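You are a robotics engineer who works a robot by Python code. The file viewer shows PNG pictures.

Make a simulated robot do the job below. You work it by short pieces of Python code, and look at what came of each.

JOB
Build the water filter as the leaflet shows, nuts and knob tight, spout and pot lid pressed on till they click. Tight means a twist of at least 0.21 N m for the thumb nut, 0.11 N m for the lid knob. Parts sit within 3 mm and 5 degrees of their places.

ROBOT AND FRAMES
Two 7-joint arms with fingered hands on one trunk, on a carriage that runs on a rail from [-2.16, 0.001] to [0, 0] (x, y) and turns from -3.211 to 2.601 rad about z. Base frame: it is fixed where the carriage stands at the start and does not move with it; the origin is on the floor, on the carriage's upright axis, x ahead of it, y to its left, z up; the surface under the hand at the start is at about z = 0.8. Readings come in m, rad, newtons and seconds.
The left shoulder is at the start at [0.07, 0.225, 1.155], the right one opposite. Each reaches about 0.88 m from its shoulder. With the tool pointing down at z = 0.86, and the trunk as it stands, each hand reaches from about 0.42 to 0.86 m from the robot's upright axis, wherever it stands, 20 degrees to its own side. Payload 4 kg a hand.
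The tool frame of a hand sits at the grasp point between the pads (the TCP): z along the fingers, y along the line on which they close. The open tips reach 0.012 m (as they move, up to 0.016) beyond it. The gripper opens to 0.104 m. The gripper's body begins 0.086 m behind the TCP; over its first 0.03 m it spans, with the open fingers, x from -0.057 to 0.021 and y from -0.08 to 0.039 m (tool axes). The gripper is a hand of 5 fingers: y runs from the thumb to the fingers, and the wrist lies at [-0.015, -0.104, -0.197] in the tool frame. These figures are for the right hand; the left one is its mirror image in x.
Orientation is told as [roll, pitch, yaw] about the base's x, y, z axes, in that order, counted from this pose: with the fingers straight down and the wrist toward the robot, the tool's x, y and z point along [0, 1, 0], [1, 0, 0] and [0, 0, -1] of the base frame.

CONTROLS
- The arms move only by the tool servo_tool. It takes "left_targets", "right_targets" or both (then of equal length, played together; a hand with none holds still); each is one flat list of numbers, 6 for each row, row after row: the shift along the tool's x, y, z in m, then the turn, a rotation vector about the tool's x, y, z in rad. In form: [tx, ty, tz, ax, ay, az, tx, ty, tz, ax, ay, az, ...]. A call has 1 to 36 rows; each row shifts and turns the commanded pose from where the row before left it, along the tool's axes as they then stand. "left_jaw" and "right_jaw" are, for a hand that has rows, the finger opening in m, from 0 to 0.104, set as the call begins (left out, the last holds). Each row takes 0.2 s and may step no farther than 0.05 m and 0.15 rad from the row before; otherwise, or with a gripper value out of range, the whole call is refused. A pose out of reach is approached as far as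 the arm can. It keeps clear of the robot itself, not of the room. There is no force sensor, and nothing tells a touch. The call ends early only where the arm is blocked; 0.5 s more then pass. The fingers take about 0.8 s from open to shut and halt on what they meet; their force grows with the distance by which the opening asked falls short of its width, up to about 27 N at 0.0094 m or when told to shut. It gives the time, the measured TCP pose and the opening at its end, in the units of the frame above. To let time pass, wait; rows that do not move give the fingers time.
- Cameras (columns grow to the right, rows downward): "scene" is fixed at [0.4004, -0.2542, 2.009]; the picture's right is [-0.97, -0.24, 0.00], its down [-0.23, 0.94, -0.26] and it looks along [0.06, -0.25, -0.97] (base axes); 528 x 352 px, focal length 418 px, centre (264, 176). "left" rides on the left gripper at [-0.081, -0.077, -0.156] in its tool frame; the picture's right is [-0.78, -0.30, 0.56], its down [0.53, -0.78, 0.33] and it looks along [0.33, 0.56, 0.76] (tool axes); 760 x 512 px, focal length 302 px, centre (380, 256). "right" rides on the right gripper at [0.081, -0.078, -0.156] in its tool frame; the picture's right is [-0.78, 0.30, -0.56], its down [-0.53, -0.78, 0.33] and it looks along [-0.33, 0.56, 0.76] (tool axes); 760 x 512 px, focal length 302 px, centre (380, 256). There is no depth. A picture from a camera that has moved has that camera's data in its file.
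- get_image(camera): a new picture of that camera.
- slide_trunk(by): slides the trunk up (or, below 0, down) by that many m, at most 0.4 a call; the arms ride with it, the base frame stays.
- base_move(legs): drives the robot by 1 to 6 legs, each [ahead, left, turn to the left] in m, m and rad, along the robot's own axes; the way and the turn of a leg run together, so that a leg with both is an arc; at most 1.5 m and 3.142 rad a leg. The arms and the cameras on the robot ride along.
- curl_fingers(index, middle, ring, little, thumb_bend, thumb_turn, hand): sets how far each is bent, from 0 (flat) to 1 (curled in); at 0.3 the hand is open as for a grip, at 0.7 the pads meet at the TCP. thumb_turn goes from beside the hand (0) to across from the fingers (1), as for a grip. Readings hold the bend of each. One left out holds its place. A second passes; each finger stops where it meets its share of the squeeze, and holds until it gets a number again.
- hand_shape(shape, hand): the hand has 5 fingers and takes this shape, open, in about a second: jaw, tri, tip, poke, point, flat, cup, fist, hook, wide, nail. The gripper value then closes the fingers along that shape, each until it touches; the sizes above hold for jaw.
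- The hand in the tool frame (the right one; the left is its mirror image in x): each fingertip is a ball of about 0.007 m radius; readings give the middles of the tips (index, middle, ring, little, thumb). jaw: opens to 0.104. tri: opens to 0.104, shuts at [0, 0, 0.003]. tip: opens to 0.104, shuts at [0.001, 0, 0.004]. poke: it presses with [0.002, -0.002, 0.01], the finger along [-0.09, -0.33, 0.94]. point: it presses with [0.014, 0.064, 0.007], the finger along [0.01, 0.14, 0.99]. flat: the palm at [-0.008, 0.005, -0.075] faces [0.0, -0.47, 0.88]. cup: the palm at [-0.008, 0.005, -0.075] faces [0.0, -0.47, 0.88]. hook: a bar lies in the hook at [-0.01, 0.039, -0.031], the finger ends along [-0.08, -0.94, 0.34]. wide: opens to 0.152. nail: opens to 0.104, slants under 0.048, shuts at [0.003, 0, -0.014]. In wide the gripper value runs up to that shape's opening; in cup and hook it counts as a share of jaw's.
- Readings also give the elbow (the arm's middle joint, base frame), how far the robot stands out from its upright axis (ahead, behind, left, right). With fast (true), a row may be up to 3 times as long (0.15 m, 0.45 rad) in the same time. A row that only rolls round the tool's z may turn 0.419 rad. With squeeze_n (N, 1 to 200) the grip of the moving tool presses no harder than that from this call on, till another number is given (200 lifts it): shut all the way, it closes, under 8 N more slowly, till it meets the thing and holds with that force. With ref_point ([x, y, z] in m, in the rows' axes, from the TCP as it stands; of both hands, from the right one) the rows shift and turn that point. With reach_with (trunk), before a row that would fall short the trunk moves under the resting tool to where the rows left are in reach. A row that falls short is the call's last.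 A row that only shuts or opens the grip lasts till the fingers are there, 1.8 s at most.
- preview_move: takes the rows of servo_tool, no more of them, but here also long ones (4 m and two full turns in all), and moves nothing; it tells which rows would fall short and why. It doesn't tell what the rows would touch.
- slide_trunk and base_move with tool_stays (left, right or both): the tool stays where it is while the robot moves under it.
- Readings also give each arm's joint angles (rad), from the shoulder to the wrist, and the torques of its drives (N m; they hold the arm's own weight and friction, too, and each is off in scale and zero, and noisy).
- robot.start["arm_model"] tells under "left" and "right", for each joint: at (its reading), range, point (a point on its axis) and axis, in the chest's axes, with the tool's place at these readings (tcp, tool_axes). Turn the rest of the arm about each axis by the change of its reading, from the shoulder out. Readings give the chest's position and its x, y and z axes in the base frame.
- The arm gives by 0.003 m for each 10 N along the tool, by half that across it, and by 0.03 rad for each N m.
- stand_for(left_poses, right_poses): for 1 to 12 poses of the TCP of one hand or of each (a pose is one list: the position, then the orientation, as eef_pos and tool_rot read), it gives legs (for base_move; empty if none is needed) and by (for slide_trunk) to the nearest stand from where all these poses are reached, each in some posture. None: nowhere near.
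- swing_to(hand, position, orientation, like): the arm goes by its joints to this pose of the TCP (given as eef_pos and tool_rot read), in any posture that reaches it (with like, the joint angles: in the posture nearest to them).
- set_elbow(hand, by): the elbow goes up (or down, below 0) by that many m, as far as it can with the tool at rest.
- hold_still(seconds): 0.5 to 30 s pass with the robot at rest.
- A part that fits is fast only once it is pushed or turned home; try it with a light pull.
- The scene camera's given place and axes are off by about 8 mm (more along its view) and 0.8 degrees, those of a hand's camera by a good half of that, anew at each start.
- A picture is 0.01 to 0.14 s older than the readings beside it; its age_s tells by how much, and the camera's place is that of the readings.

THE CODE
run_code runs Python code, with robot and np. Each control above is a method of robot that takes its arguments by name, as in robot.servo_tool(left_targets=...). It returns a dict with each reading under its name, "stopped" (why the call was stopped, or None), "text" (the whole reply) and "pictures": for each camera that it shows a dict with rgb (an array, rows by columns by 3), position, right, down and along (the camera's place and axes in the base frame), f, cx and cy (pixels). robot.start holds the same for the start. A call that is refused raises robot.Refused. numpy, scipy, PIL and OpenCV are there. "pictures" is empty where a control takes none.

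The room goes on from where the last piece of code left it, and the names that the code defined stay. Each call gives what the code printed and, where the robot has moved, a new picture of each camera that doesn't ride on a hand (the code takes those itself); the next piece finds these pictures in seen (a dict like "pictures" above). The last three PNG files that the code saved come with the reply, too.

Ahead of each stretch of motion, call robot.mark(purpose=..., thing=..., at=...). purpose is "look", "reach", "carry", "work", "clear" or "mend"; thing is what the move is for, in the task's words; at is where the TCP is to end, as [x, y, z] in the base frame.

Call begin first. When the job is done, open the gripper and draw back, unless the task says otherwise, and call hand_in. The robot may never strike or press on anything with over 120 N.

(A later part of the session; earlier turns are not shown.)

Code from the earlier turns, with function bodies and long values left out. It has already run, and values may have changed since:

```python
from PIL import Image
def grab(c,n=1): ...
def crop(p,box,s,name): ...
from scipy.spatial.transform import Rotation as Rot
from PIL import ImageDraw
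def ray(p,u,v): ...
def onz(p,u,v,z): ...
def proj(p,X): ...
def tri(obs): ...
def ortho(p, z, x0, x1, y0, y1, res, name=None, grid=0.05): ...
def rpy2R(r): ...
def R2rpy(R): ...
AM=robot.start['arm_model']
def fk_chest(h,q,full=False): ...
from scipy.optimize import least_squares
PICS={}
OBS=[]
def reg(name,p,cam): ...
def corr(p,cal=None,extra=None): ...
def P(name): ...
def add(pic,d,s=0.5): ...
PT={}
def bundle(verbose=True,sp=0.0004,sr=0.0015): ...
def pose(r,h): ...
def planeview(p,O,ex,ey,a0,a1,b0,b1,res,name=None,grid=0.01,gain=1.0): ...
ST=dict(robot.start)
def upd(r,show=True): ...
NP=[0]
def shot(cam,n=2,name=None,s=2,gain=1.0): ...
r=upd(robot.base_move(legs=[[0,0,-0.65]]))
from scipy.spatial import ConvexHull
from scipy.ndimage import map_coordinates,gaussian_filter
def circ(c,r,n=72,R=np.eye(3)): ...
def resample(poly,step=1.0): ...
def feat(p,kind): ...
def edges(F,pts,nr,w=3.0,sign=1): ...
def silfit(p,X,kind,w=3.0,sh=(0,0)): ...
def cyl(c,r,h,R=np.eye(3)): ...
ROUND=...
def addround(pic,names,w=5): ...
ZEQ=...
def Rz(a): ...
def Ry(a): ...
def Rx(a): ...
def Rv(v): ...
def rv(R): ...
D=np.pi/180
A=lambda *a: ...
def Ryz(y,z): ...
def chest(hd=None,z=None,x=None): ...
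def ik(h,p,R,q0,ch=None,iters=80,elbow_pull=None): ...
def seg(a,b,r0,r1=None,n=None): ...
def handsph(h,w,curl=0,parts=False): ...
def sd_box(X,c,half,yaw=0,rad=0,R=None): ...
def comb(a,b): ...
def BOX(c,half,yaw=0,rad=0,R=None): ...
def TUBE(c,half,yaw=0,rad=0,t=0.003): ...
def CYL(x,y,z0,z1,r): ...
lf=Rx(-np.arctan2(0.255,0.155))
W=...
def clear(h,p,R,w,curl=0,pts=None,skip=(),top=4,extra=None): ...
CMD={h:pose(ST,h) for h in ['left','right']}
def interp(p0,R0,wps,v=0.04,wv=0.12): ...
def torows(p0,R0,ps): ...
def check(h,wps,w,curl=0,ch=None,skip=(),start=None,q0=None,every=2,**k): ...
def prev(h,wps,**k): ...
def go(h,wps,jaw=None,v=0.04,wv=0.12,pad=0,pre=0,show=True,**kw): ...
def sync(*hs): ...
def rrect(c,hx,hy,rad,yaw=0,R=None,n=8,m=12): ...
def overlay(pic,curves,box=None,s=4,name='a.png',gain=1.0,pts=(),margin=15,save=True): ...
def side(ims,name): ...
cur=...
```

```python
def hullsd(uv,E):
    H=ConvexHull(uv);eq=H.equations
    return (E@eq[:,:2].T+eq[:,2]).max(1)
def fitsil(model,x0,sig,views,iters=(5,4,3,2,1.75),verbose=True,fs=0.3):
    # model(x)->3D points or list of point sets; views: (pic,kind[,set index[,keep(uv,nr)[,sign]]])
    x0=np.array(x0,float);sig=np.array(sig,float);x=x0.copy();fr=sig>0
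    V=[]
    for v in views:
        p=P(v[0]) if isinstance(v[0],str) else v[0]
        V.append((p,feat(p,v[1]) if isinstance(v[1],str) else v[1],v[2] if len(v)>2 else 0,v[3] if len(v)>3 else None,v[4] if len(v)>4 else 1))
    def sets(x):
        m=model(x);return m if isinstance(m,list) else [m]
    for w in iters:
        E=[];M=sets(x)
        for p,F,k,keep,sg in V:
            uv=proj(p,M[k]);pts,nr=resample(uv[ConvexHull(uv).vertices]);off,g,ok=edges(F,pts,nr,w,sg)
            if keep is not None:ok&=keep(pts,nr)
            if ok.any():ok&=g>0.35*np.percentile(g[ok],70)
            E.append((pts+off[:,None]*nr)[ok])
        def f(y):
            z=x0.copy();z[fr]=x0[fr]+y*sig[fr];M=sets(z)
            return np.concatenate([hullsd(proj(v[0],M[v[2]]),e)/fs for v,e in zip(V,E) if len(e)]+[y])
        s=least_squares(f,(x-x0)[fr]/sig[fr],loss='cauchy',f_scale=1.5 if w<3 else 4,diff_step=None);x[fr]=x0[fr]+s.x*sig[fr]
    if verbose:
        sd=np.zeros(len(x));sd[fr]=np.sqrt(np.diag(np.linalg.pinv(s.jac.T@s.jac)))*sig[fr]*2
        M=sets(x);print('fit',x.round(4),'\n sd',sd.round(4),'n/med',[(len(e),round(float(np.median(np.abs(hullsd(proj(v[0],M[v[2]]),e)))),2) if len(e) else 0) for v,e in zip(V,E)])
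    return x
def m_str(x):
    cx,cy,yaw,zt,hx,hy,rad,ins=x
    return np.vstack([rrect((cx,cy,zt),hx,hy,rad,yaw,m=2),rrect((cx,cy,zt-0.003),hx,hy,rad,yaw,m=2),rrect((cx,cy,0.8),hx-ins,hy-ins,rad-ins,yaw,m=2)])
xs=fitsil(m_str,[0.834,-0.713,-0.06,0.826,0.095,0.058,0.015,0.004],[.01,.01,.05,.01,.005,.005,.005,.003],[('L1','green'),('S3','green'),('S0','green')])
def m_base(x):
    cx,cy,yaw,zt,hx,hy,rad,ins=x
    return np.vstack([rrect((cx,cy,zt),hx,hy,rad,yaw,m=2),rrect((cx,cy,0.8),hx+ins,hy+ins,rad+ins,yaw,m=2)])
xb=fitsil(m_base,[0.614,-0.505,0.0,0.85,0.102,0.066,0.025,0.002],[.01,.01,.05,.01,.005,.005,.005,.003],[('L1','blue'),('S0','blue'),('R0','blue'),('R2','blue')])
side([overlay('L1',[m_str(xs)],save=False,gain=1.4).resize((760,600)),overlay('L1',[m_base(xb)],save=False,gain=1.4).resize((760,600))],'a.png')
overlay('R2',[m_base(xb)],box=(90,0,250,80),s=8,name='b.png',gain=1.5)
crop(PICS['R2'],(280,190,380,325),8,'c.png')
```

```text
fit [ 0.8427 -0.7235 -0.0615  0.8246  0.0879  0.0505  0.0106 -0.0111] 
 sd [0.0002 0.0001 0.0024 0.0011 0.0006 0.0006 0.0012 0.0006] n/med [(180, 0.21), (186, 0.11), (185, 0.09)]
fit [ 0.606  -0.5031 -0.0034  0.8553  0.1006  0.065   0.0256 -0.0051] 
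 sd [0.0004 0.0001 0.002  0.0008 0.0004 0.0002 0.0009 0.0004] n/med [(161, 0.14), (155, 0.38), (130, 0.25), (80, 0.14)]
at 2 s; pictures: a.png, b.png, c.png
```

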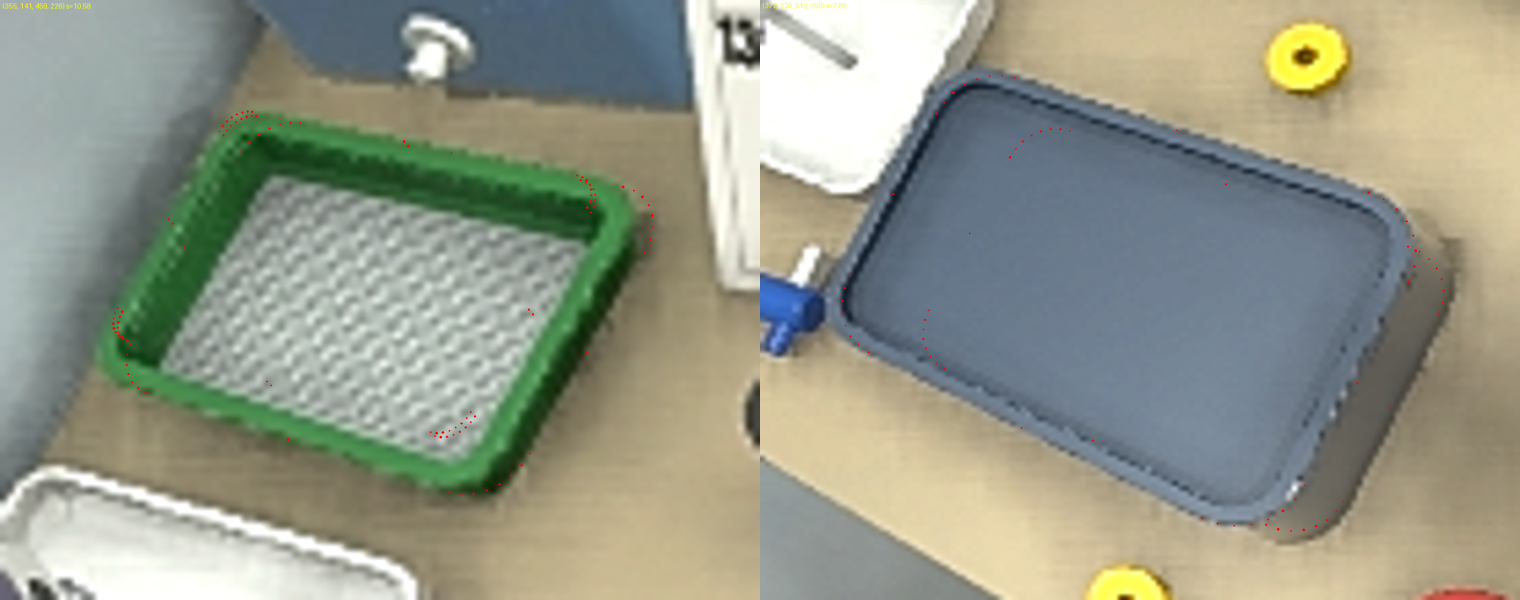

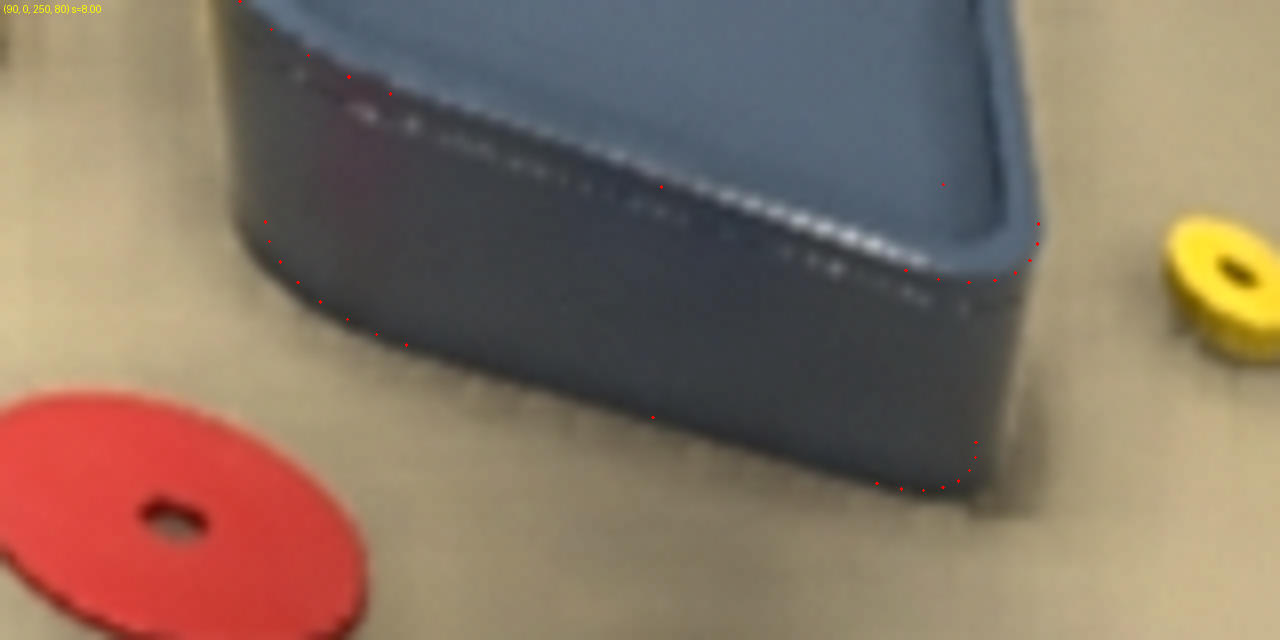

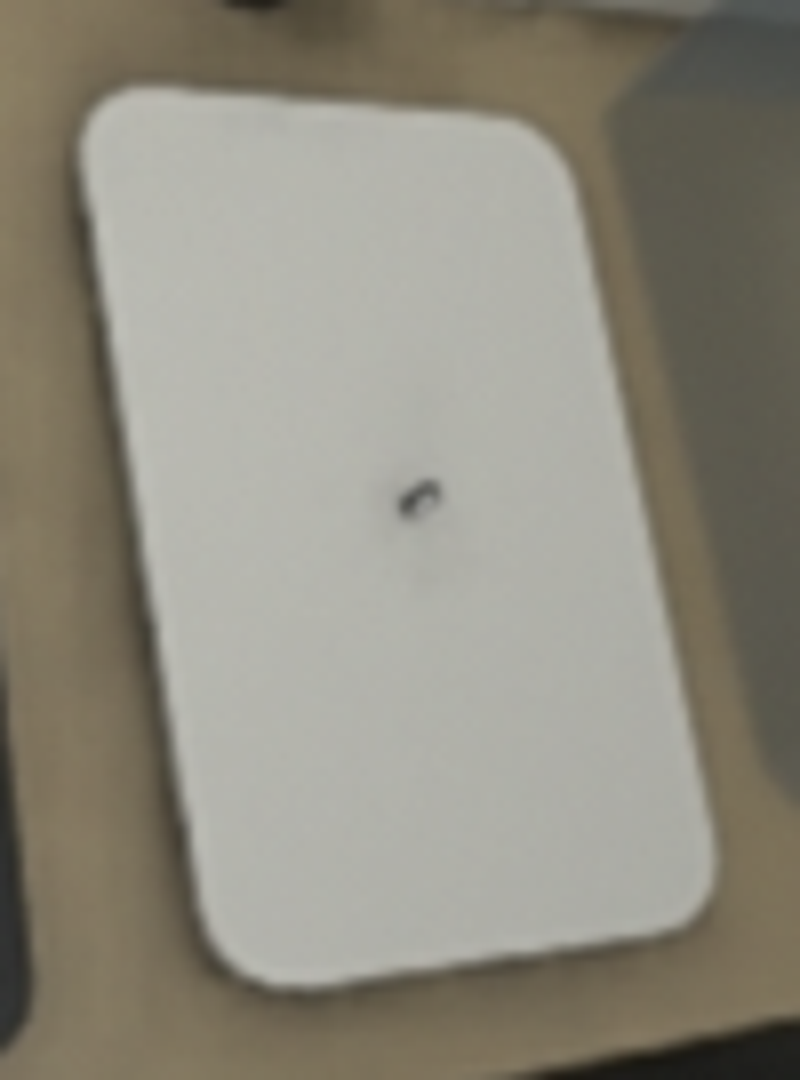

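```python
xs=fitsil(m_str,[0.834,-0.713,-0.06,0.826,0.095,0.058,0.015,0.004],[.01,.01,.05,.01,.002,.002,0,0],[('L1','green'),('S3','green'),('S0','green')])
xs2=fitsil(m_str,xs,[.01,.01,.05,.01,.002,.002,0,0],[('L1','dark'),('S3','dark'),('S0','dark')],iters=(1.5,1.5,1.25))
xb=fitsil(m_base,[0.61,-0.503,0.0,0.855,0.101,0.065,0.025,0.001],[.01,.01,.05,.01,.005,.005,.005,0],[('L1','dark'),('S0','dark'),('R0','dark'),('R2','dark')],iters=(3,2,1.5))
side([overlay('L1',[m_str(xs2)],save=False,gain=1.4).resize((760,600)),overlay('L1',[m_base(xb)],save=False,gain=1.4).resize((760,600))],'a.png')
W['base']=BOX((xb[0],xb[1],0.8275),(xb[4],xb[5],0.0275),xb[2],0.025)
W['strainer']=TUBE((xs2[0],xs2[1],0.813),(0.095,0.058,0.013),xs2[2],0.015,0.009)
q0=A(1.57,1.2,-1.0,0.6,0.5,-0.8,0)
for a in [40,45,50,55]:
  for dx in [-0.04,-0.05]:
    R=Rz(xs2[2])@Ryz((0,-1,0),(np.cos(a*D),0,-np.sin(a*D)));p=A(xs2[0],xs2[1],0.818)+Rz(xs2[2])@A(dx,0,0)
    q,ep,er,pts=ik('left',p,R,q0,chest(-2.1,1.0))
    print(a,dx,p,'err',round(ep,4),round(er,3),q.round(2),'wrist',pts[5],np.linalg.norm(pts[5]-pts[1]).round(3),clear('left',p,R,0.135,0,pts,top=5))
```

```text
fit [ 0.8358 -0.7159 -0.06    0.8241  0.0955  0.0583  0.015   0.004 ] 
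 sd [0.0003 0.0002 0.0024 0.0008 0.0003 0.0002 0.     0.    ] n/med [(189, 0.26), (187, 0.11), (187, 0.12)]
fit [ 0.8366 -0.7161 -0.0616  0.8214  0.0962  0.0601  0.015   0.004 ] 
 sd [0.0004 0.0003 0.0028 0.0011 0.0003 0.0003 0.     0.    ] n/med [(131, 0.2), (149, 0.2), (157, 0.2)]
fit [ 0.6074 -0.5031 -0.0046  0.864   0.0985  0.0641  0.0225  0.001 ] 
 sd [0.0002 0.0001 0.0022 0.0006 0.0003 0.0001 0.0007 0.    ] n/med [(160, 0.41), (189, 0.17), (161, 0.28), (84, 0.26)]
40 -0.04 [ 0.7966 -0.7136  0.818 ] err 0.0001 0.0 [ 1.1   1.52 -1.42  0.27  1.87 -0.43 -1.1 ] wrist [ 0.6618 -0.6006  0.9563] 0.659 [(0, 'thumb', 'strainer'), (4, 'index', 'strainer'), (10, 'middle', 'strainer'), (10, 'thumb', 'plate'), (11, 'index', 'table')]
40 -0.05 [ 0.7866 -0.713   0.818 ] err 0.0001 0.0 [ 1.09  1.6  -1.45  0.47  1.68 -0.4  -0.84] wrist [ 0.6518 -0.6     0.9563] 0.651 [(0, 'thumb', 'strainer'), (4, 'index', 'strainer'), (9, 'thumb', 'plate'), (10, 'middle', 'strainer'), (11, 'index', 'table')]
45 -0.04 [ 0.7966 -0.7136  0.818 ] err 0.0063 0.01 [ 1.15  1.46 -1.25  0.13  1.84 -0.54 -1.25] wrist [ 0.6685 -0.5966  0.9668] 0.661 [(1, 'thumb', 'strainer'), (5, 'index', 'strainer'), (10, 'middle', 'strainer'), (10, 'thumb', 'plate'), (11, 'index', 'table')]
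45 -0.05 [ 0.7866 -0.713   0.818 ] err 0.0003 0.0 [ 1.17  1.5  -1.35  0.22  1.85 -0.53 -1.15] wrist [ 0.6642 -0.6006  0.968 ] 0.66 [(1, 'thumb', 'strainer'), (5, 'index', 'strainer'), (9, 'thumb', 'plate'), (10, 'middle', 'strainer'), (11, 'index', 'table')]
50 -0.04 [ 0.7966 -0.7136  0.818 ] err 0.0144 0.024 [ 1.06  1.46 -0.8   0.13  1.54 -0.64 -1.25] wrist [ 0.6735 -0.5911  0.9755] 0.661 [(2, 'thumb', 'strainer'), (6, 'index', 'strainer'), (10, 'middle', 'strainer'), (10, 'thumb', 'plate'), (12, 'index', 'table')]
50 -0.05 [ 0.7866 -0.713   0.818 ] err 0.008 0.014 [ 1.19  1.46 -1.13  0.13  1.72 -0.63 -1.23] wrist [ 0.6701 -0.5954  0.9769] 0.661 [(2, 'thumb', 'strainer'), (6, 'index', 'strainer'), (9, 'thumb', 'plate'), (10, 'middle', 'strainer'), (12, 'index', 'table')]
55 -0.04 [ 0.7966 -0.7136  0.818 ] err 0.0229 0.041 [ 1.06  1.47 -0.68  0.12  1.47 -0.71 -1.24] wrist [ 0.6784 -0.5854  0.9828] 0.661 [(3, 'thumb', 'strainer'), (6, 'index', 'strainer'), (10, 'middle', 'strainer'), (10, 'thumb', 'plate'), (13, 'index', 'table')]
55 -0.05 [ 0.7866 -0.713   0.818 ] err 0.0165 0.03 [ 1.12  1.47 -0.76  0.13  1.48 -0.71 -1.23] wrist [ 0.6752 -0.5895  0.9842] 0.661 [(3, 'thumb', 'strainer'), (6, 'index', 'strainer'), (10, 'thumb', 'plate'), (10, 'middle', 'strainer'), (13, 'index', 'table')]
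at 2 s; pictures: a.png
```

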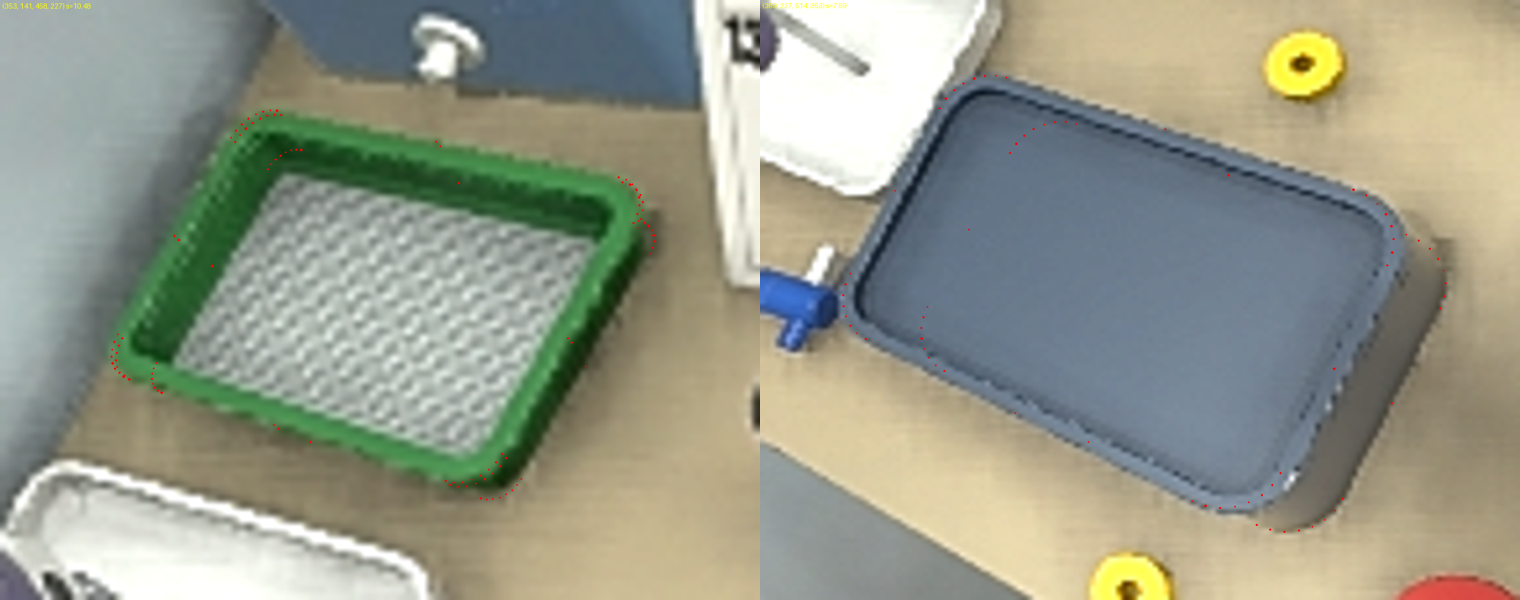

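```python
sync()
Rg=Rz(-0.06)@Ryz((0,-1,0),(np.cos(40*D),0,-np.sin(40*D)))
wps=[((0.56,-0.52,1.10),Rg)]
q=check('left',wps,0.104)
prev('left',wps)
for hd in np.linspace(-0.65,-2.1,6):
    q,ep,er,pts=ik('left',A(0.56,-0.52,1.10),Rg,q,chest(hd));print(round(hd,2),q.round(2),ep,pts[3])
```

```text
0 [ 0.444 -0.458  1.216] err 0.0 0.0 q [ 1.76 -0.19 -0.92  0.97  0.72 -1.81  0.77] el [ 0.4  -0.12  1.23] [(354, 'index', 'base'), (355, 'middle', 'base'), (360, 'ring', 'base')]
2 [ 0.467 -0.47   1.193] err 0.0 0.0 q [ 1.75 -0.15 -1.05  0.98  0.75 -1.68  0.59] el [ 0.41 -0.12  1.22] [(333, 'index', 'base'), (335, 'thumb', 'base'), (336, 'middle', 'base')]
4 [ 0.49  -0.483  1.17 ] err 0.0 0.0 q [ 1.72 -0.13 -1.13  0.99  0.74 -1.55  0.41] el [ 0.42 -0.11  1.21] [(305, 'thumb', 'base'), (310, 'index', 'base'), (316, 'middle', 'base')]
6 [ 0.513 -0.495  1.146] err 0.0 0.0 q [ 1.68 -0.1  -1.21  1.01  0.71 -1.42  0.23] el [ 0.43 -0.11  1.2 ] [(278, 'thumb', 'base'), (285, 'index', 'base'), (288, 'index', 'slvA')]
8 [ 0.537 -0.508  1.123] err 0.0 0.0 q [ 1.64 -0.07 -1.27  1.02  0.68 -1.27  0.05] el [ 0.44 -0.1   1.19] [(257, 'thumb', 'base'), (259, 'index', 'base'), (260, 'index', 'slvA')]
10 [ 0.56 -0.52  1.1 ] err 0.0 0.0 q [ 1.61 -0.04 -1.34  1.01  0.67 -1.12 -0.14] el [ 0.44 -0.09  1.17] [(231, 'index', 'slvA'), (232, 'index', 'base'), (237, 'thumb', 'base')]
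every row is in reach
left fingertips at the last pose, as now bent (base frame): [[0.555, -0.578, 1.093], [0.567, -0.579, 1.105], [0.574, -0.581, 1.12], [0.57, -0.577, 1.144], [0.565, -0.461, 1.098]]
-0.65 [ 1.61 -0.04 -1.34  1.01  0.67 -1.12 -0.14] 8.675560052622147e-16 [ 0.4438 -0.0943  1.1714]
-0.94 [ 1.58  0.42 -1.32  1.4   0.63 -1.3  -0.01] 3.862795539166732e-06 [ 0.5114 -0.1083  1.1611]
-1.23 [ 1.54  0.88 -1.29  1.71  0.64 -1.42  0.05] 9.749273216256536e-07 [ 0.5508 -0.1247  1.1541]
-1.52 [ 1.51  1.36 -1.24  1.93  0.69 -1.45  0.09] 9.235012854895747e-07 [ 0.5634 -0.1302  1.1554]
-1.81 [ 1.5   1.88 -1.24  2.07  0.77 -1.37  0.08] 2.0444629414921962e-06 [ 0.5445 -0.1184  1.1673]
-2.1 [ 1.55  2.37 -1.29  2.1   0.84 -1.24 -0.03] 2.079456791820159e-05 [ 0.4941 -0.1032  1.1638]
at 2 s; pictures: scene
```

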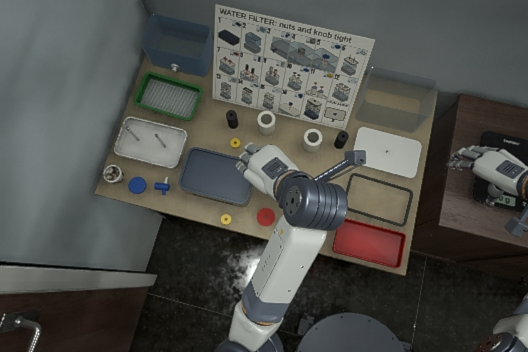

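```python
go('left',[((0.59,-0.545,1.09),Rg)])
shot('left',2,'a.png')
r=upd(robot.base_move(legs=[[0,0,-1.45]],tool_stays='left'));print(r['text'][:200])
shot('left',2,'b.png');shot('right',1,'c.png',1.5)
```

```text
left t 5.1 pos [ 0.5905 -0.5453  1.0902] err mm [ 0.5 -0.3  0.2] rot err [ 0.002 -0.004  0.004] w 0.1039 
  q [1.696, -0.131, -1.559, 0.735, 0.89, -0.909, -0.176] el [0.4171, -0.1128, 1.1959] chest z 1.1549 
  tq [20.01, 1.0, 4.72, -0.76, -0.68, 0.63, 0.12]
pic L4
t 17.0 stopped None base [0.0023, 0.002, -2.075] chest z 1.1573
  left [0.6028, -0.5295, 1.09] [0.873, -0.002, -1.611] w 0.1039 q [1.937, 2.274, -1.443, 1.97, 0.719, -1.335, -0.281] el [0.4934, -0.1318, 1.0848]
  right [-0.5673, -0.0974, 1.0987] [-0.001, -0.001, -2.075] w 0.1038 q [-0.021, 1.18, 0.885, 2.204, 1.422, -1.892, 0.332] el [-0.5137, 0.1913, 1.0382]
time_s: 17.0
left_eef_pos: [0.6028, -0.5295, 1.09]
left_tool_rot: [0.873, -0.002, -1.611]
left_gripper_width: 0.1039
left_shape: jaw
left_bend: [0.3, 0.3, 0.3, 0.3, 0.3, 0.97]
left_fingertips: [[-0.00
pic L5
pic R6
at 17 s; pictures: scene, a.png, b.png, c.png
```

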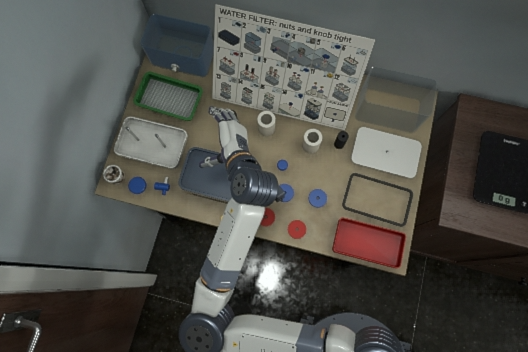

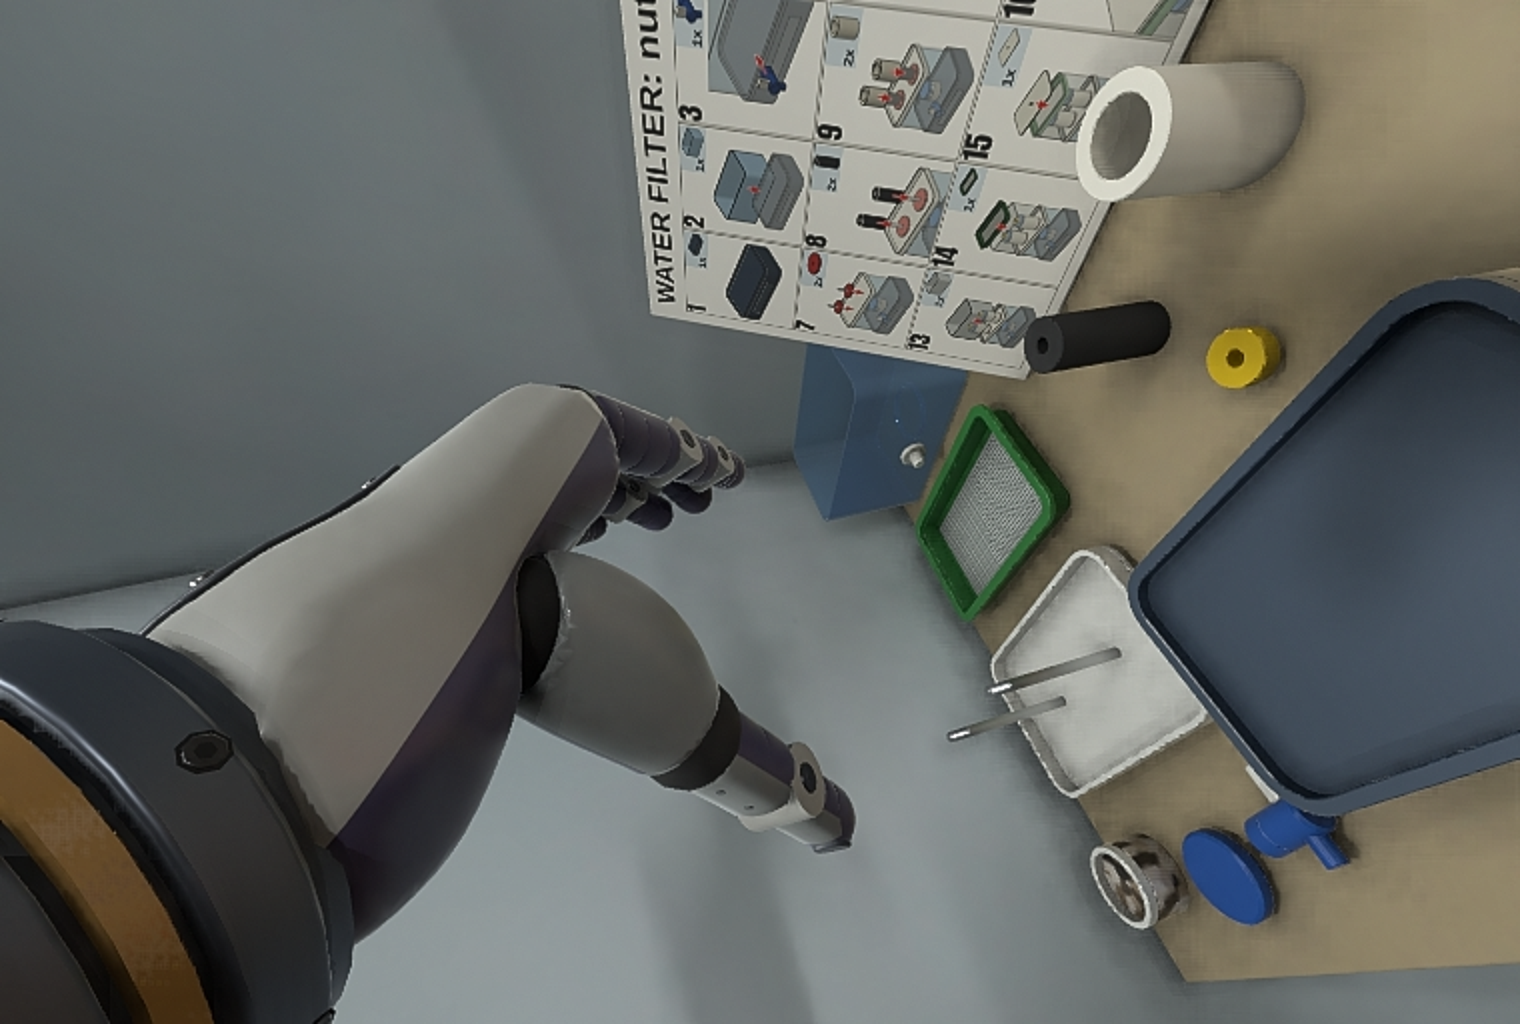

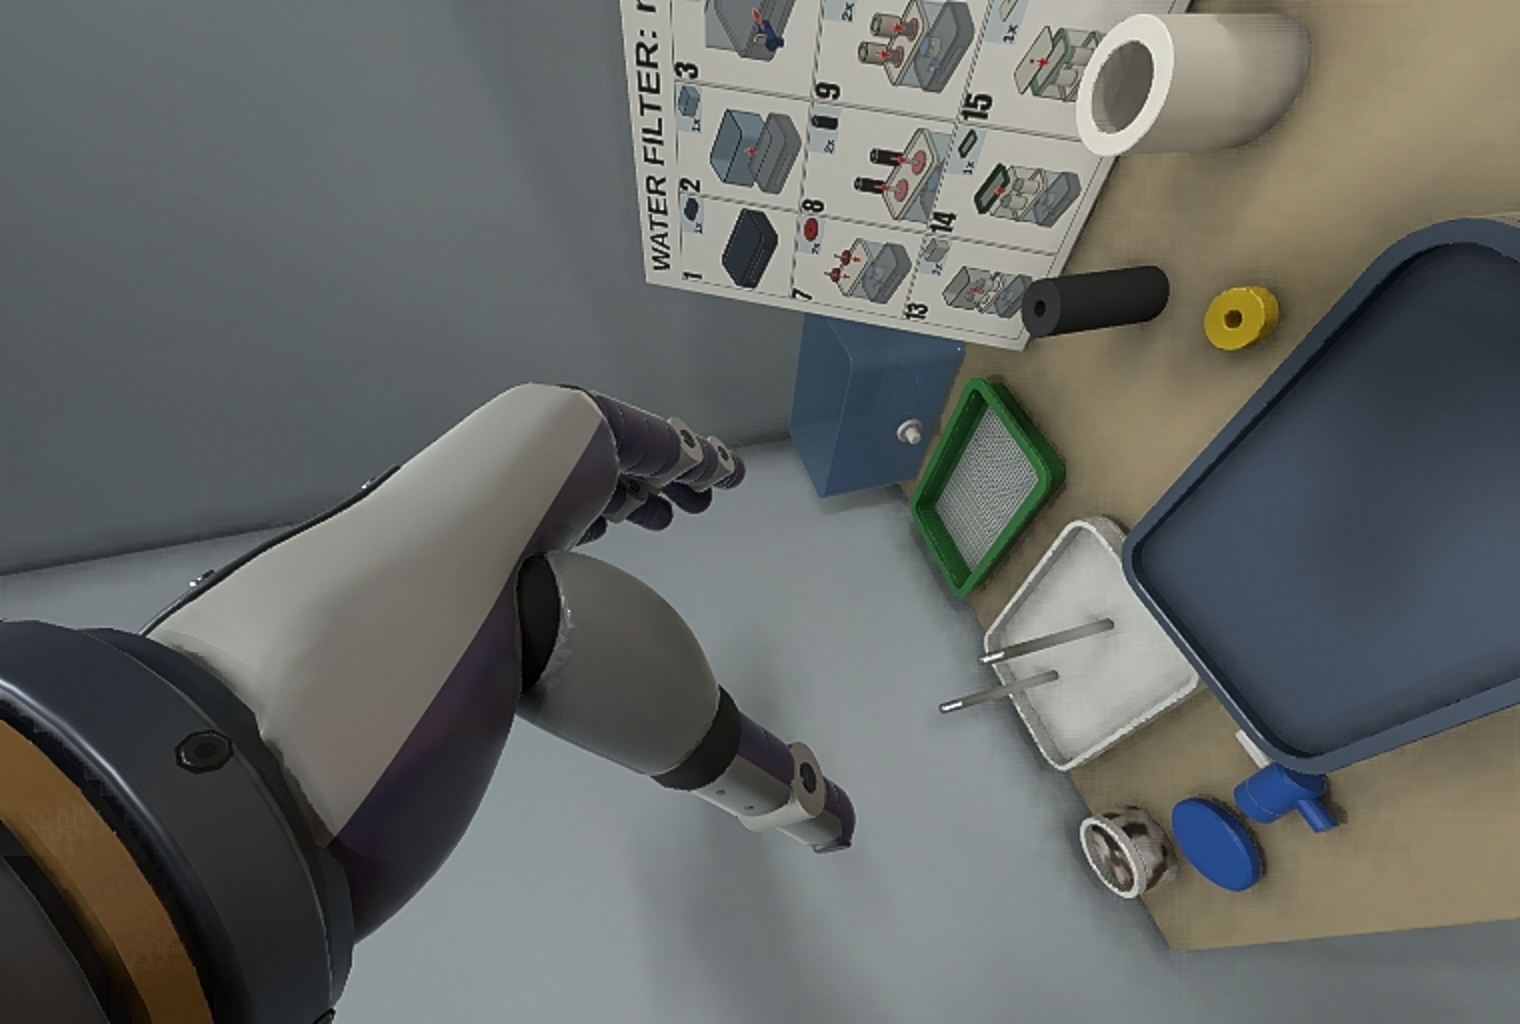

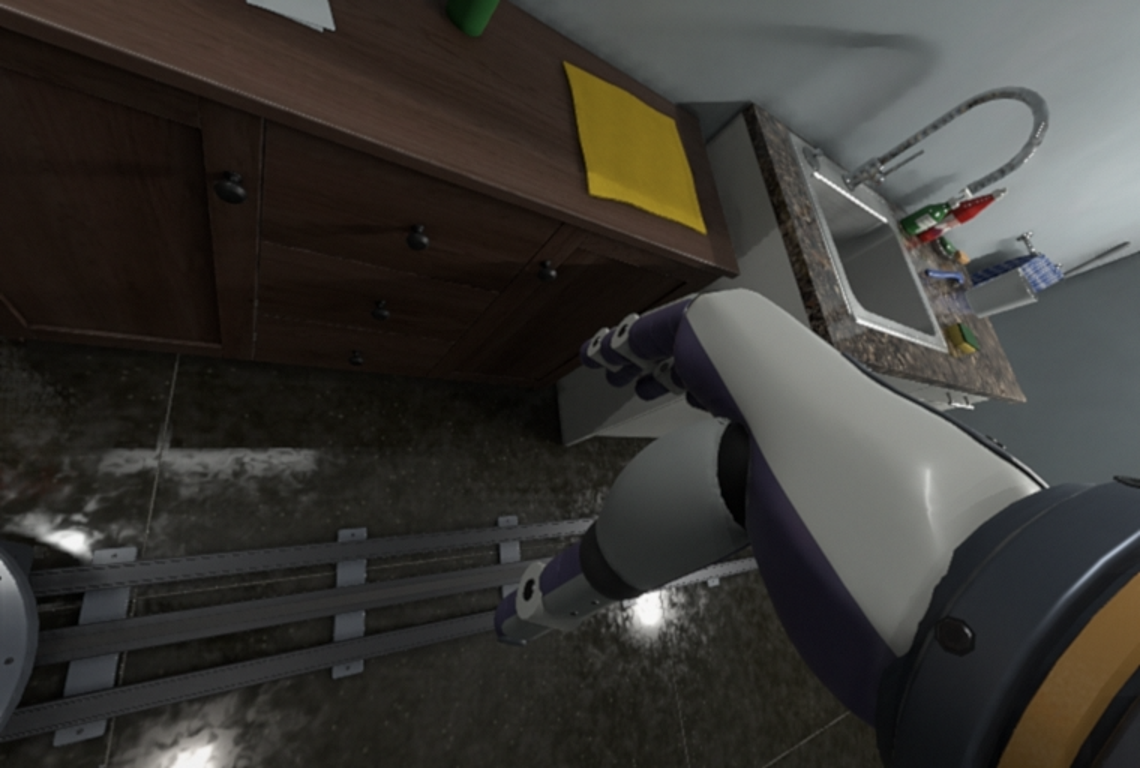

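```python
def montage(items,name,half=14,s=10,gain=1.3,cols=5):
    tiles=[]
    for pic,n in items:
        p=P(pic);X=PT[n] if isinstance(n,str) else n;u,v=proj(p,X);b=(int(u)-half,int(v)-half,int(u)+half,int(v)+half)
        im=Image.fromarray(np.clip(p['rgb']*gain,0,255).astype(np.uint8)).crop(b).resize((2*half*s,2*half*s),Image.BICUBIC);d=ImageDraw.Draw(im)
        x,y=(u-b[0])*s,(v-b[1])*s;d.line([x-5,y,x+5,y],fill='red');d.line([x,y-5,x,y+5],fill='red');d.text((2,2),f'{pic} {n if isinstance(n,str) else ""} {b[:2]}',fill='lime');tiles.append(im)
        print(len(tiles)-1,pic,n,b[:2],(round(u,1),round(v,1)))
    T=2*half*s;o=Image.new('RGB',(T*min(cols,len(tiles)),T*((len(tiles)+cols-1)//cols)))
    for i,t in enumerate(tiles):o.paste(t,(T*(i%cols),T*(i//cols)))
    o.save(name)
PT['stub']=A(0.8409,-0.8023,0.825);PT['slvA']=A(0.516,-0.695,0.875);PT['slvB']=A(0.373,-0.676,0.875)
montage([(p,n) for p in ['L4','L5'] for n in ['nutB','coreA','r1t','r2t','r1b','r2b','tc','stub']]+[('L1','stub'),('S3','stub'),('L1','r2b'),('L1','knob')],'a.png')
```

```text
0 L4 nutB (603, 168) (np.float64(617.4), np.float64(182.2))
1 L4 coreA (507, 160) (np.float64(521.2), np.float64(175.0))
2 L4 r1t (461, 354) (np.float64(475.3), np.float64(369.0))
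3 L4 r2t (481, 333) (np.float64(495.2), np.float64(347.2))
4 L4 r1b (516, 337) (np.float64(531.0), np.float64(351.9))
5 L4 r2b (543, 314) (np.float64(557.9), np.float64(328.2))
6 L4 tc (579, 477) (np.float64(593.7), np.float64(491.6))
7 L4 stub (447, 216) (np.float64(461.6), np.float64(230.8))
8 L5 nutB (602, 148) (np.float64(616.4), np.float64(162.2))
9 L5 coreA (505, 142) (np.float64(519.7), np.float64(156.0))
10 L5 r1t (457, 340) (np.float64(471.5), np.float64(354.5))
11 L5 r2t (477, 317) (np.float64(491.5), np.float64(331.0))
12 L5 r1b (513, 324) (np.float64(527.3), np.float64(338.3))
13 L5 r2b (540, 299) (np.float64(554.4), np.float64(313.2))
14 L5 tc (573, 461) (np.float64(587.4), np.float64(475.8))
15 L5 stub (445, 204) (np.float64(459.6), np.float64(218.5))
16 L1 stub (400, 137) (np.float64(414.6), np.float64(151.3))
17 S3 stub (160, 56) (np.float64(174.6), np.float64(70.3))
18 L1 r2b (374, 227) (np.float64(388.3), np.float64(241.7))
19 L1 knob (529, 266) (np.float64(543.8), np.float64(280.5))
at 17 s; pictures: a.png
```

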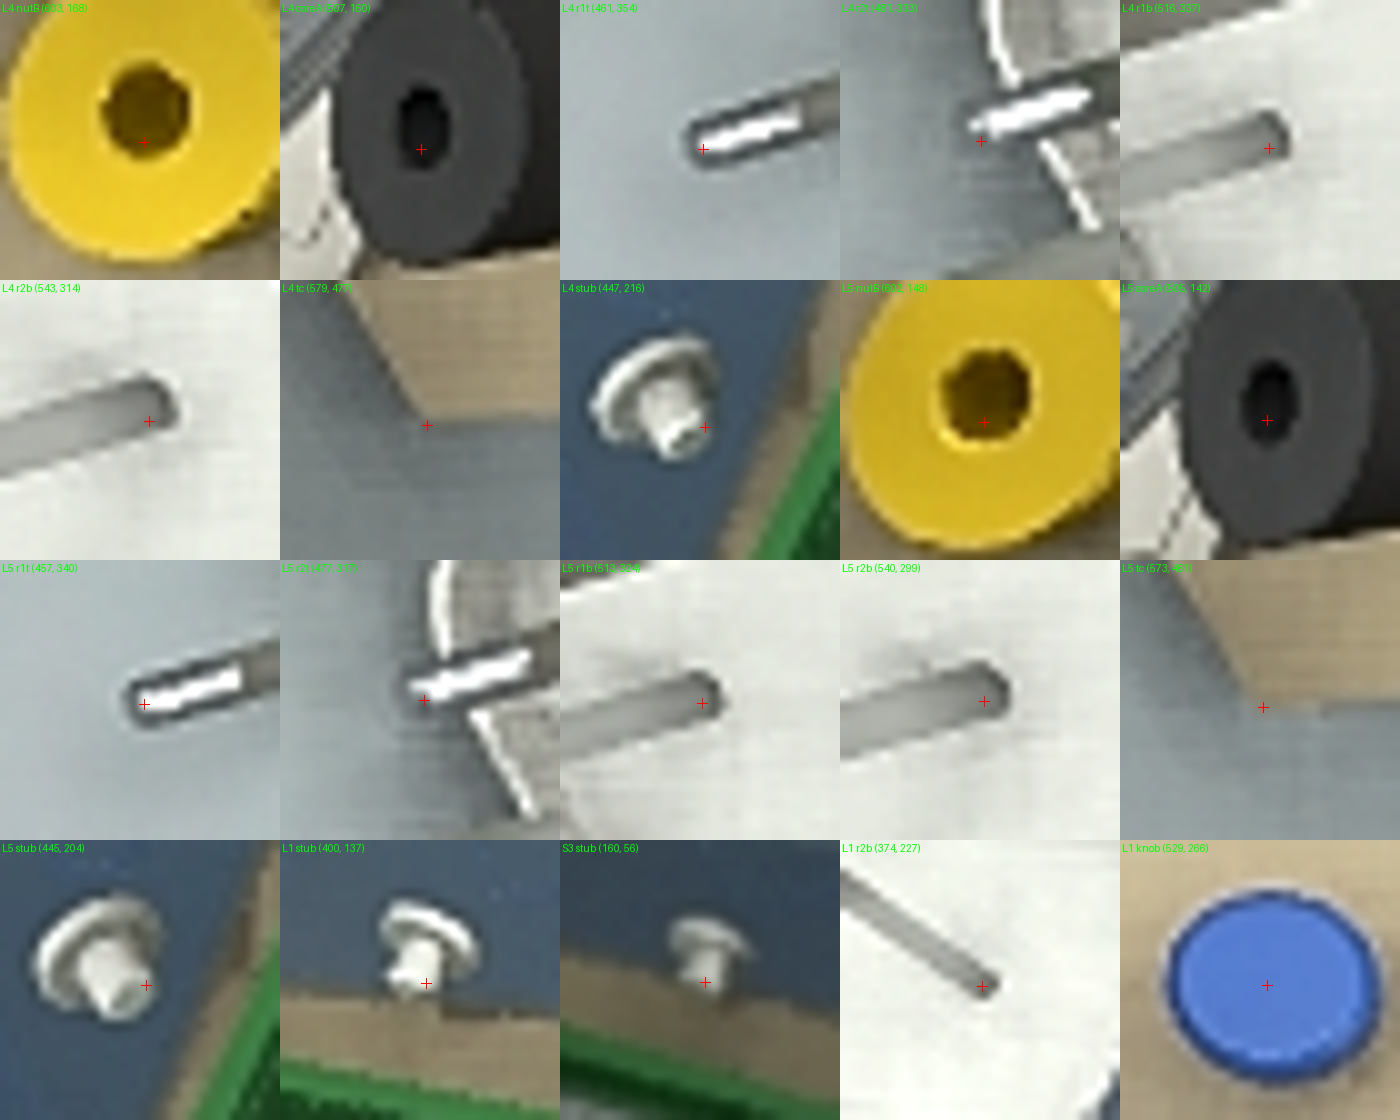

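```python
add('L4',dict(nutB=(617.6,179.0),coreA=(521.4,172.7),r1t=(475,368.6),r2t=(494.8,345.6),r1b=(531.2,350.7),r2b=(558.2,326.3),tc=(593.6,491.4),stub=(459.3,232)),0.4)
add('L5',dict(nutB=(616.7,159.4),coreA=(520,154.2),r1t=(470.9,354.4),r2t=(490.6,330),r1b=(527.4,337.7),r2b=(554.4,312),tc=(587.2,475.8),stub=(457.4,219.8)),0.4)
add('L1',dict(stub=(412.8,151.2),r2b=(388.5,241.4),knob=(544.2,279.9)),0.4);add('S0',dict(stub=(174,70.6)),0.5)
OBS[:]=[o for o in OBS if o[1] not in('cnA','cnB','cpl')]
def addhole(pic,names,r=0.0043,kind='dark',w=3,s=0.3):
    p=P(pic)
    for n in names:
        f=silfit(p,circ(PT[n],r),kind,w)
        if f is None:print(pic,n,'none');continue
        dist=(PT[n]-p['position'])@p['along']
        print(pic,n,'shift',f[0][:2].round(2),'r mm',round(r*1000+f[0][2]*dist/p['f']*1000,2),'med',round(f[1],2),'ok',round(f[2],2))
        if f[2]>0.7 and f[1]<0.4:add(pic,{n:proj(p,PT[n])+f[0][:2]},s)
addhole('L1',['nutA','nutB','coreA','coreB'],w=2.5);addhole('R2',['nutB','coreB'],w=2.5);addhole('R0',['nutA','nutB','coreA','coreB'],w=2.5)
bundle(sp=0.0007,sr=0.0013)
sync()
```

```text
L1 nutA shift [0.25 0.16] r mm 4.48 med 0.09 ok 1.0
L1 nutB shift [-0.06  0.26] r mm 4.3 med 0.12 ok 1.0
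L1 coreA shift [-0.11  0.25] r mm 4.4 med 0.05 ok 1.0
L1 coreB shift [-0.15 -0.34] r mm 4.6 med 0.1 ok 1.0
R2 nutB shift [-0.28 -0.96] r mm 4.07 med 0.07 ok 1.0
R2 coreB shift [0.58 0.02] r mm 3.94 med 0.05 ok 1.0
R0 nutA shift [0.26 0.05] r mm 3.9 med 0.04 ok 1.0
R0 nutB shift [ 0.31 -0.19] r mm 3.99 med 0.06 ok 1.0
R0 coreA shift [ 0.01 -0.23] r mm 3.91 med 0.06 ok 1.0
R0 coreB shift [-0.03  0.05] r mm 4.11 med 0.04 ok 1.0
scene [ 0.0003  0.0057  0.0008 -0.0146 -0.009  -0.0082] [0.0044 0.0055 0.0027 0.0045 0.0036 0.0021]
left [ 0.0027  0.0017 -0.0034 -0.0044 -0.0017 -0.0017] [0.0017 0.0015 0.0019 0.0026 0.0023 0.0021]
right [-0.0006  0.0011 -0.0017 -0.0037 -0.0055  0.0047] [0.0015 0.0014 0.0023 0.0019 0.0026 0.0021]
ccA [ 0.4116 -0.5095  0.8048] [0.0012 0.0018 0.0031] []
ccB [ 0.3141 -0.5183  0.8048] [0.001  0.0018 0.0031] []
ckA [ 0.6159 -0.6807  0.8385] [0.0017 0.0024 0.003 ] []
ckB [ 0.288  -0.6977  0.8384] [0.001  0.0023 0.003 ] []
coreA [ 0.6163 -0.6811  0.8746] [0.0017 0.0024 0.0028] []
coreB [ 0.2881 -0.6974  0.8746] [0.001  0.0022 0.0028] []
cwA [ 0.4472 -0.427   0.8035] [0.0013 0.0016 0.0031] []
cwB [ 0.3515 -0.4149  0.8035] [0.0011 0.0015 0.0031] []
knob [ 0.4382 -0.5861  0.8238] [0.0015 0.0022 0.0042] []
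nutA [ 0.5568 -0.3903  0.8137] [0.0016 0.0015 0.0031] []
nutB [ 0.5922 -0.62    0.8138] [0.0017 0.0022 0.0031] []
plid [ 0.8334 -0.4221  0.818 ] [0.0027 0.0019 0.0035] []
pot [ 0.9052 -0.4332  0.8402] [0.003  0.002  0.0034] []
r1b [ 0.8779 -0.5565  0.8146] [0.0027 0.0022 0.003 ] []
r1t [ 0.8793 -0.5576  0.916 ] [0.0026 0.0021 0.0026] []
r2b [ 0.7923 -0.5564  0.8146] [0.0023 0.0021 0.003 ] []
r2t [ 0.7925 -0.557   0.9157] [0.0024 0.002  0.0026] [('R0', [1.0, -0.6])]
stub [ 0.8361 -0.7939  0.8343] [0.003  0.0034 0.0034] []
tc [ 0.953  -0.3685  0.8027] [0.0031 0.0017 0.003 ] [('L0', [-0.3, -1.1])]
washA [ 0.4471 -0.4268  0.8057] [0.0014 0.0017 0.0032] []
washB [ 0.3517 -0.4145  0.8057] [0.0012 0.0016 0.0032] []
rms 0.5456355935073903
at 17 s; pictures: none, as the robot has not moved
```

```python
ZT=0.803
r=upd(robot.hand_shape(shape='wide',hand='left'),False);print(ST['left_fingertips'],ST['left_bend'],ST['left_gripper_width'])
wps=[((0.765,-0.70,1.055),Rg)]
check('left',wps,0.14,every=3)
go('left',wps,jaw=0.14);print(ST['left_fingertips'],ST['left_bend'])
shot('left',2)
print(clear('left',A(0.765,-0.70,0.89),Rg,0.14))
r=upd(robot.slide_trunk(by=-0.165));sync()
shot('left',2,'a.png');shot('scene',3)
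```

```text
[[-0.0058, 0.0819, -0.0133], [0.011, 0.0795, -0.0111], [0.0286, 0.0817, -0.0146], [0.0438, 0.075, -0.033], [0.001, -0.082, -0.0146]] [0.15, 0.18, 0.14, 0.05, 0.0, 1.0] 0.1503
0 [ 0.63  -0.558  1.084] err 0.0 0.0 q [ 1.94  2.21 -1.48  1.83  0.71 -1.26 -0.31] el [ 0.5  -0.15  1.09] [(206, 'index', 'coreA'), (219, 'middle', 'coreA'), (221, 'index', 'slvA')]
3 [ 0.711 -0.643  1.067] err 0.0 0.0 q [ 1.95  1.97 -1.57  1.31  0.77 -0.99 -0.46] el [ 0.5  -0.23  1.12] [(157, 'index', 'leaflet'), (164, 'middle', 'leaflet'), (172, 'ring', 'leaflet')]
5 [ 0.765 -0.7    1.055] err 0.0 0.0 q [ 1.96  1.72 -1.66  0.78  0.96 -0.76 -0.69] el [ 0.48 -0.31  1.14] [(110, 'index', 'leaflet'), (120, 'middle', 'leaflet'), (130, 'ring', 'leaflet')]
left t 19.8 pos [ 0.7654 -0.7001  1.0557] err mm [ 0.4 -0.1  0.7] rot err [ 0.001 -0.    -0.   ] w 0.1408 
  q [1.937, 1.712, -1.646, 0.768, 0.976, -0.75, -0.698] el [0.4746, -0.3123, 1.1479] chest z 1.159 
  tq [2.74, -9.49, 4.46, 1.36, -0.23, 0.87, 0.1]
[[-0.0057, 0.0764, -0.009], [0.0113, 0.0764, -0.0081], [0.0283, 0.0778, -0.0113], [0.0444, 0.0733, -0.0333], [0.0006, -0.078, -0.0092]] [0.19, 0.2, 0.18, 0.07, 0.0, 1.0]
pic L7
[(30, 'middle', 'tank'), (31, 'ring', 'tank'), (32, 'index', 'tank'), (37, 'index', 'leaflet')]
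t 22.4 stopped None base [0.0023, 0.002, -2.075] chest z 0.9919
  left [0.7639, -0.6997, 0.8903] [0.873, 0.0, -1.631] w 0.1408 q [1.96, 1.71, -1.656, 0.766, 0.967, -0.754, -0.702] el [0.4705, -0.3116, 0.9796]
  right [-0.5676, -0.0988, 0.9352] [-0.001, -0.001, -2.075] w 0.1038 q [-0.019, 1.176, 0.883, 2.204, 1.421, -1.892, 0.332] el [-0.5145, 0.1926, 0.8747]
pic L8
pic S9
at 22 s; pictures: scene, a.png
```

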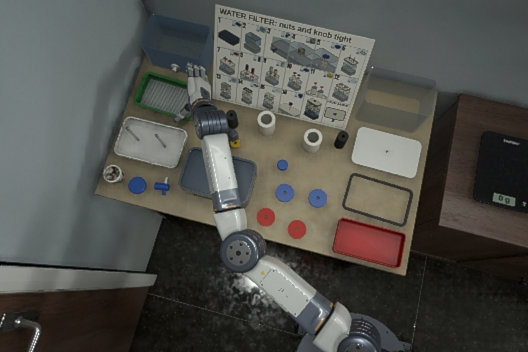

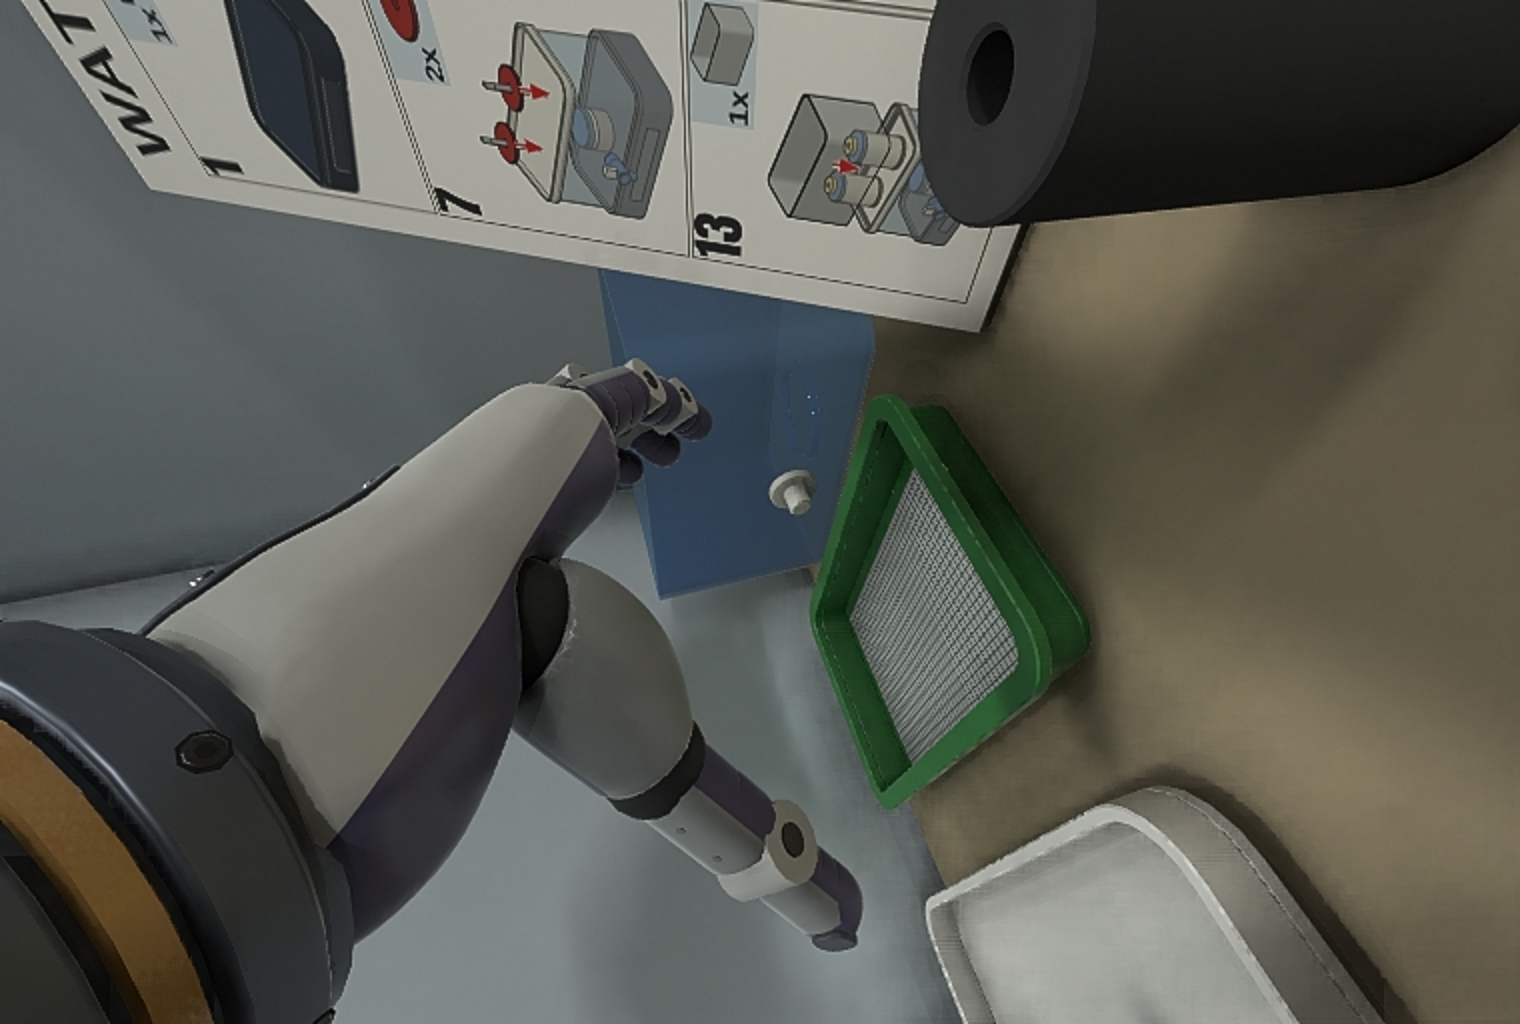

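```python
montage([('L8','coreA')],'b.png',half=40,s=6)
montage([('L8','stub')]+[('L7',n) for n in ['stub','coreA','nutB','r1t','r2t','r1b','r2b']],'a.png',cols=4)
crop(PICS['L7'],(300,0,760,512),2.2,'c.png')
```

```text
0 L8 coreA (458, -7) (np.float64(498.1), np.float64(33.5))
0 L8 stub (386, 238) (np.float64(400.0), np.float64(252.5))
1 L7 stub (515, 211) (np.float64(529.7), np.float64(225.7))
2 L7 coreA (869, 9) (np.float64(883.1), np.float64(23.2))
3 L7 nutB (1503, -50) (np.float64(1518.0), np.float64(-36.4))
4 L7 r1t (587, 484) (np.float64(601.1), np.float64(499.0))
5 L7 r2t (688, 481) (np.float64(702.5), np.float64(495.9))
6 L7 r1b (685, 439) (np.float64(699.0), np.float64(453.6))
7 L7 r2b (806, 419) (np.float64(820.5), np.float64(434.0))
at 22 s; pictures: b.png, a.png, c.png
```

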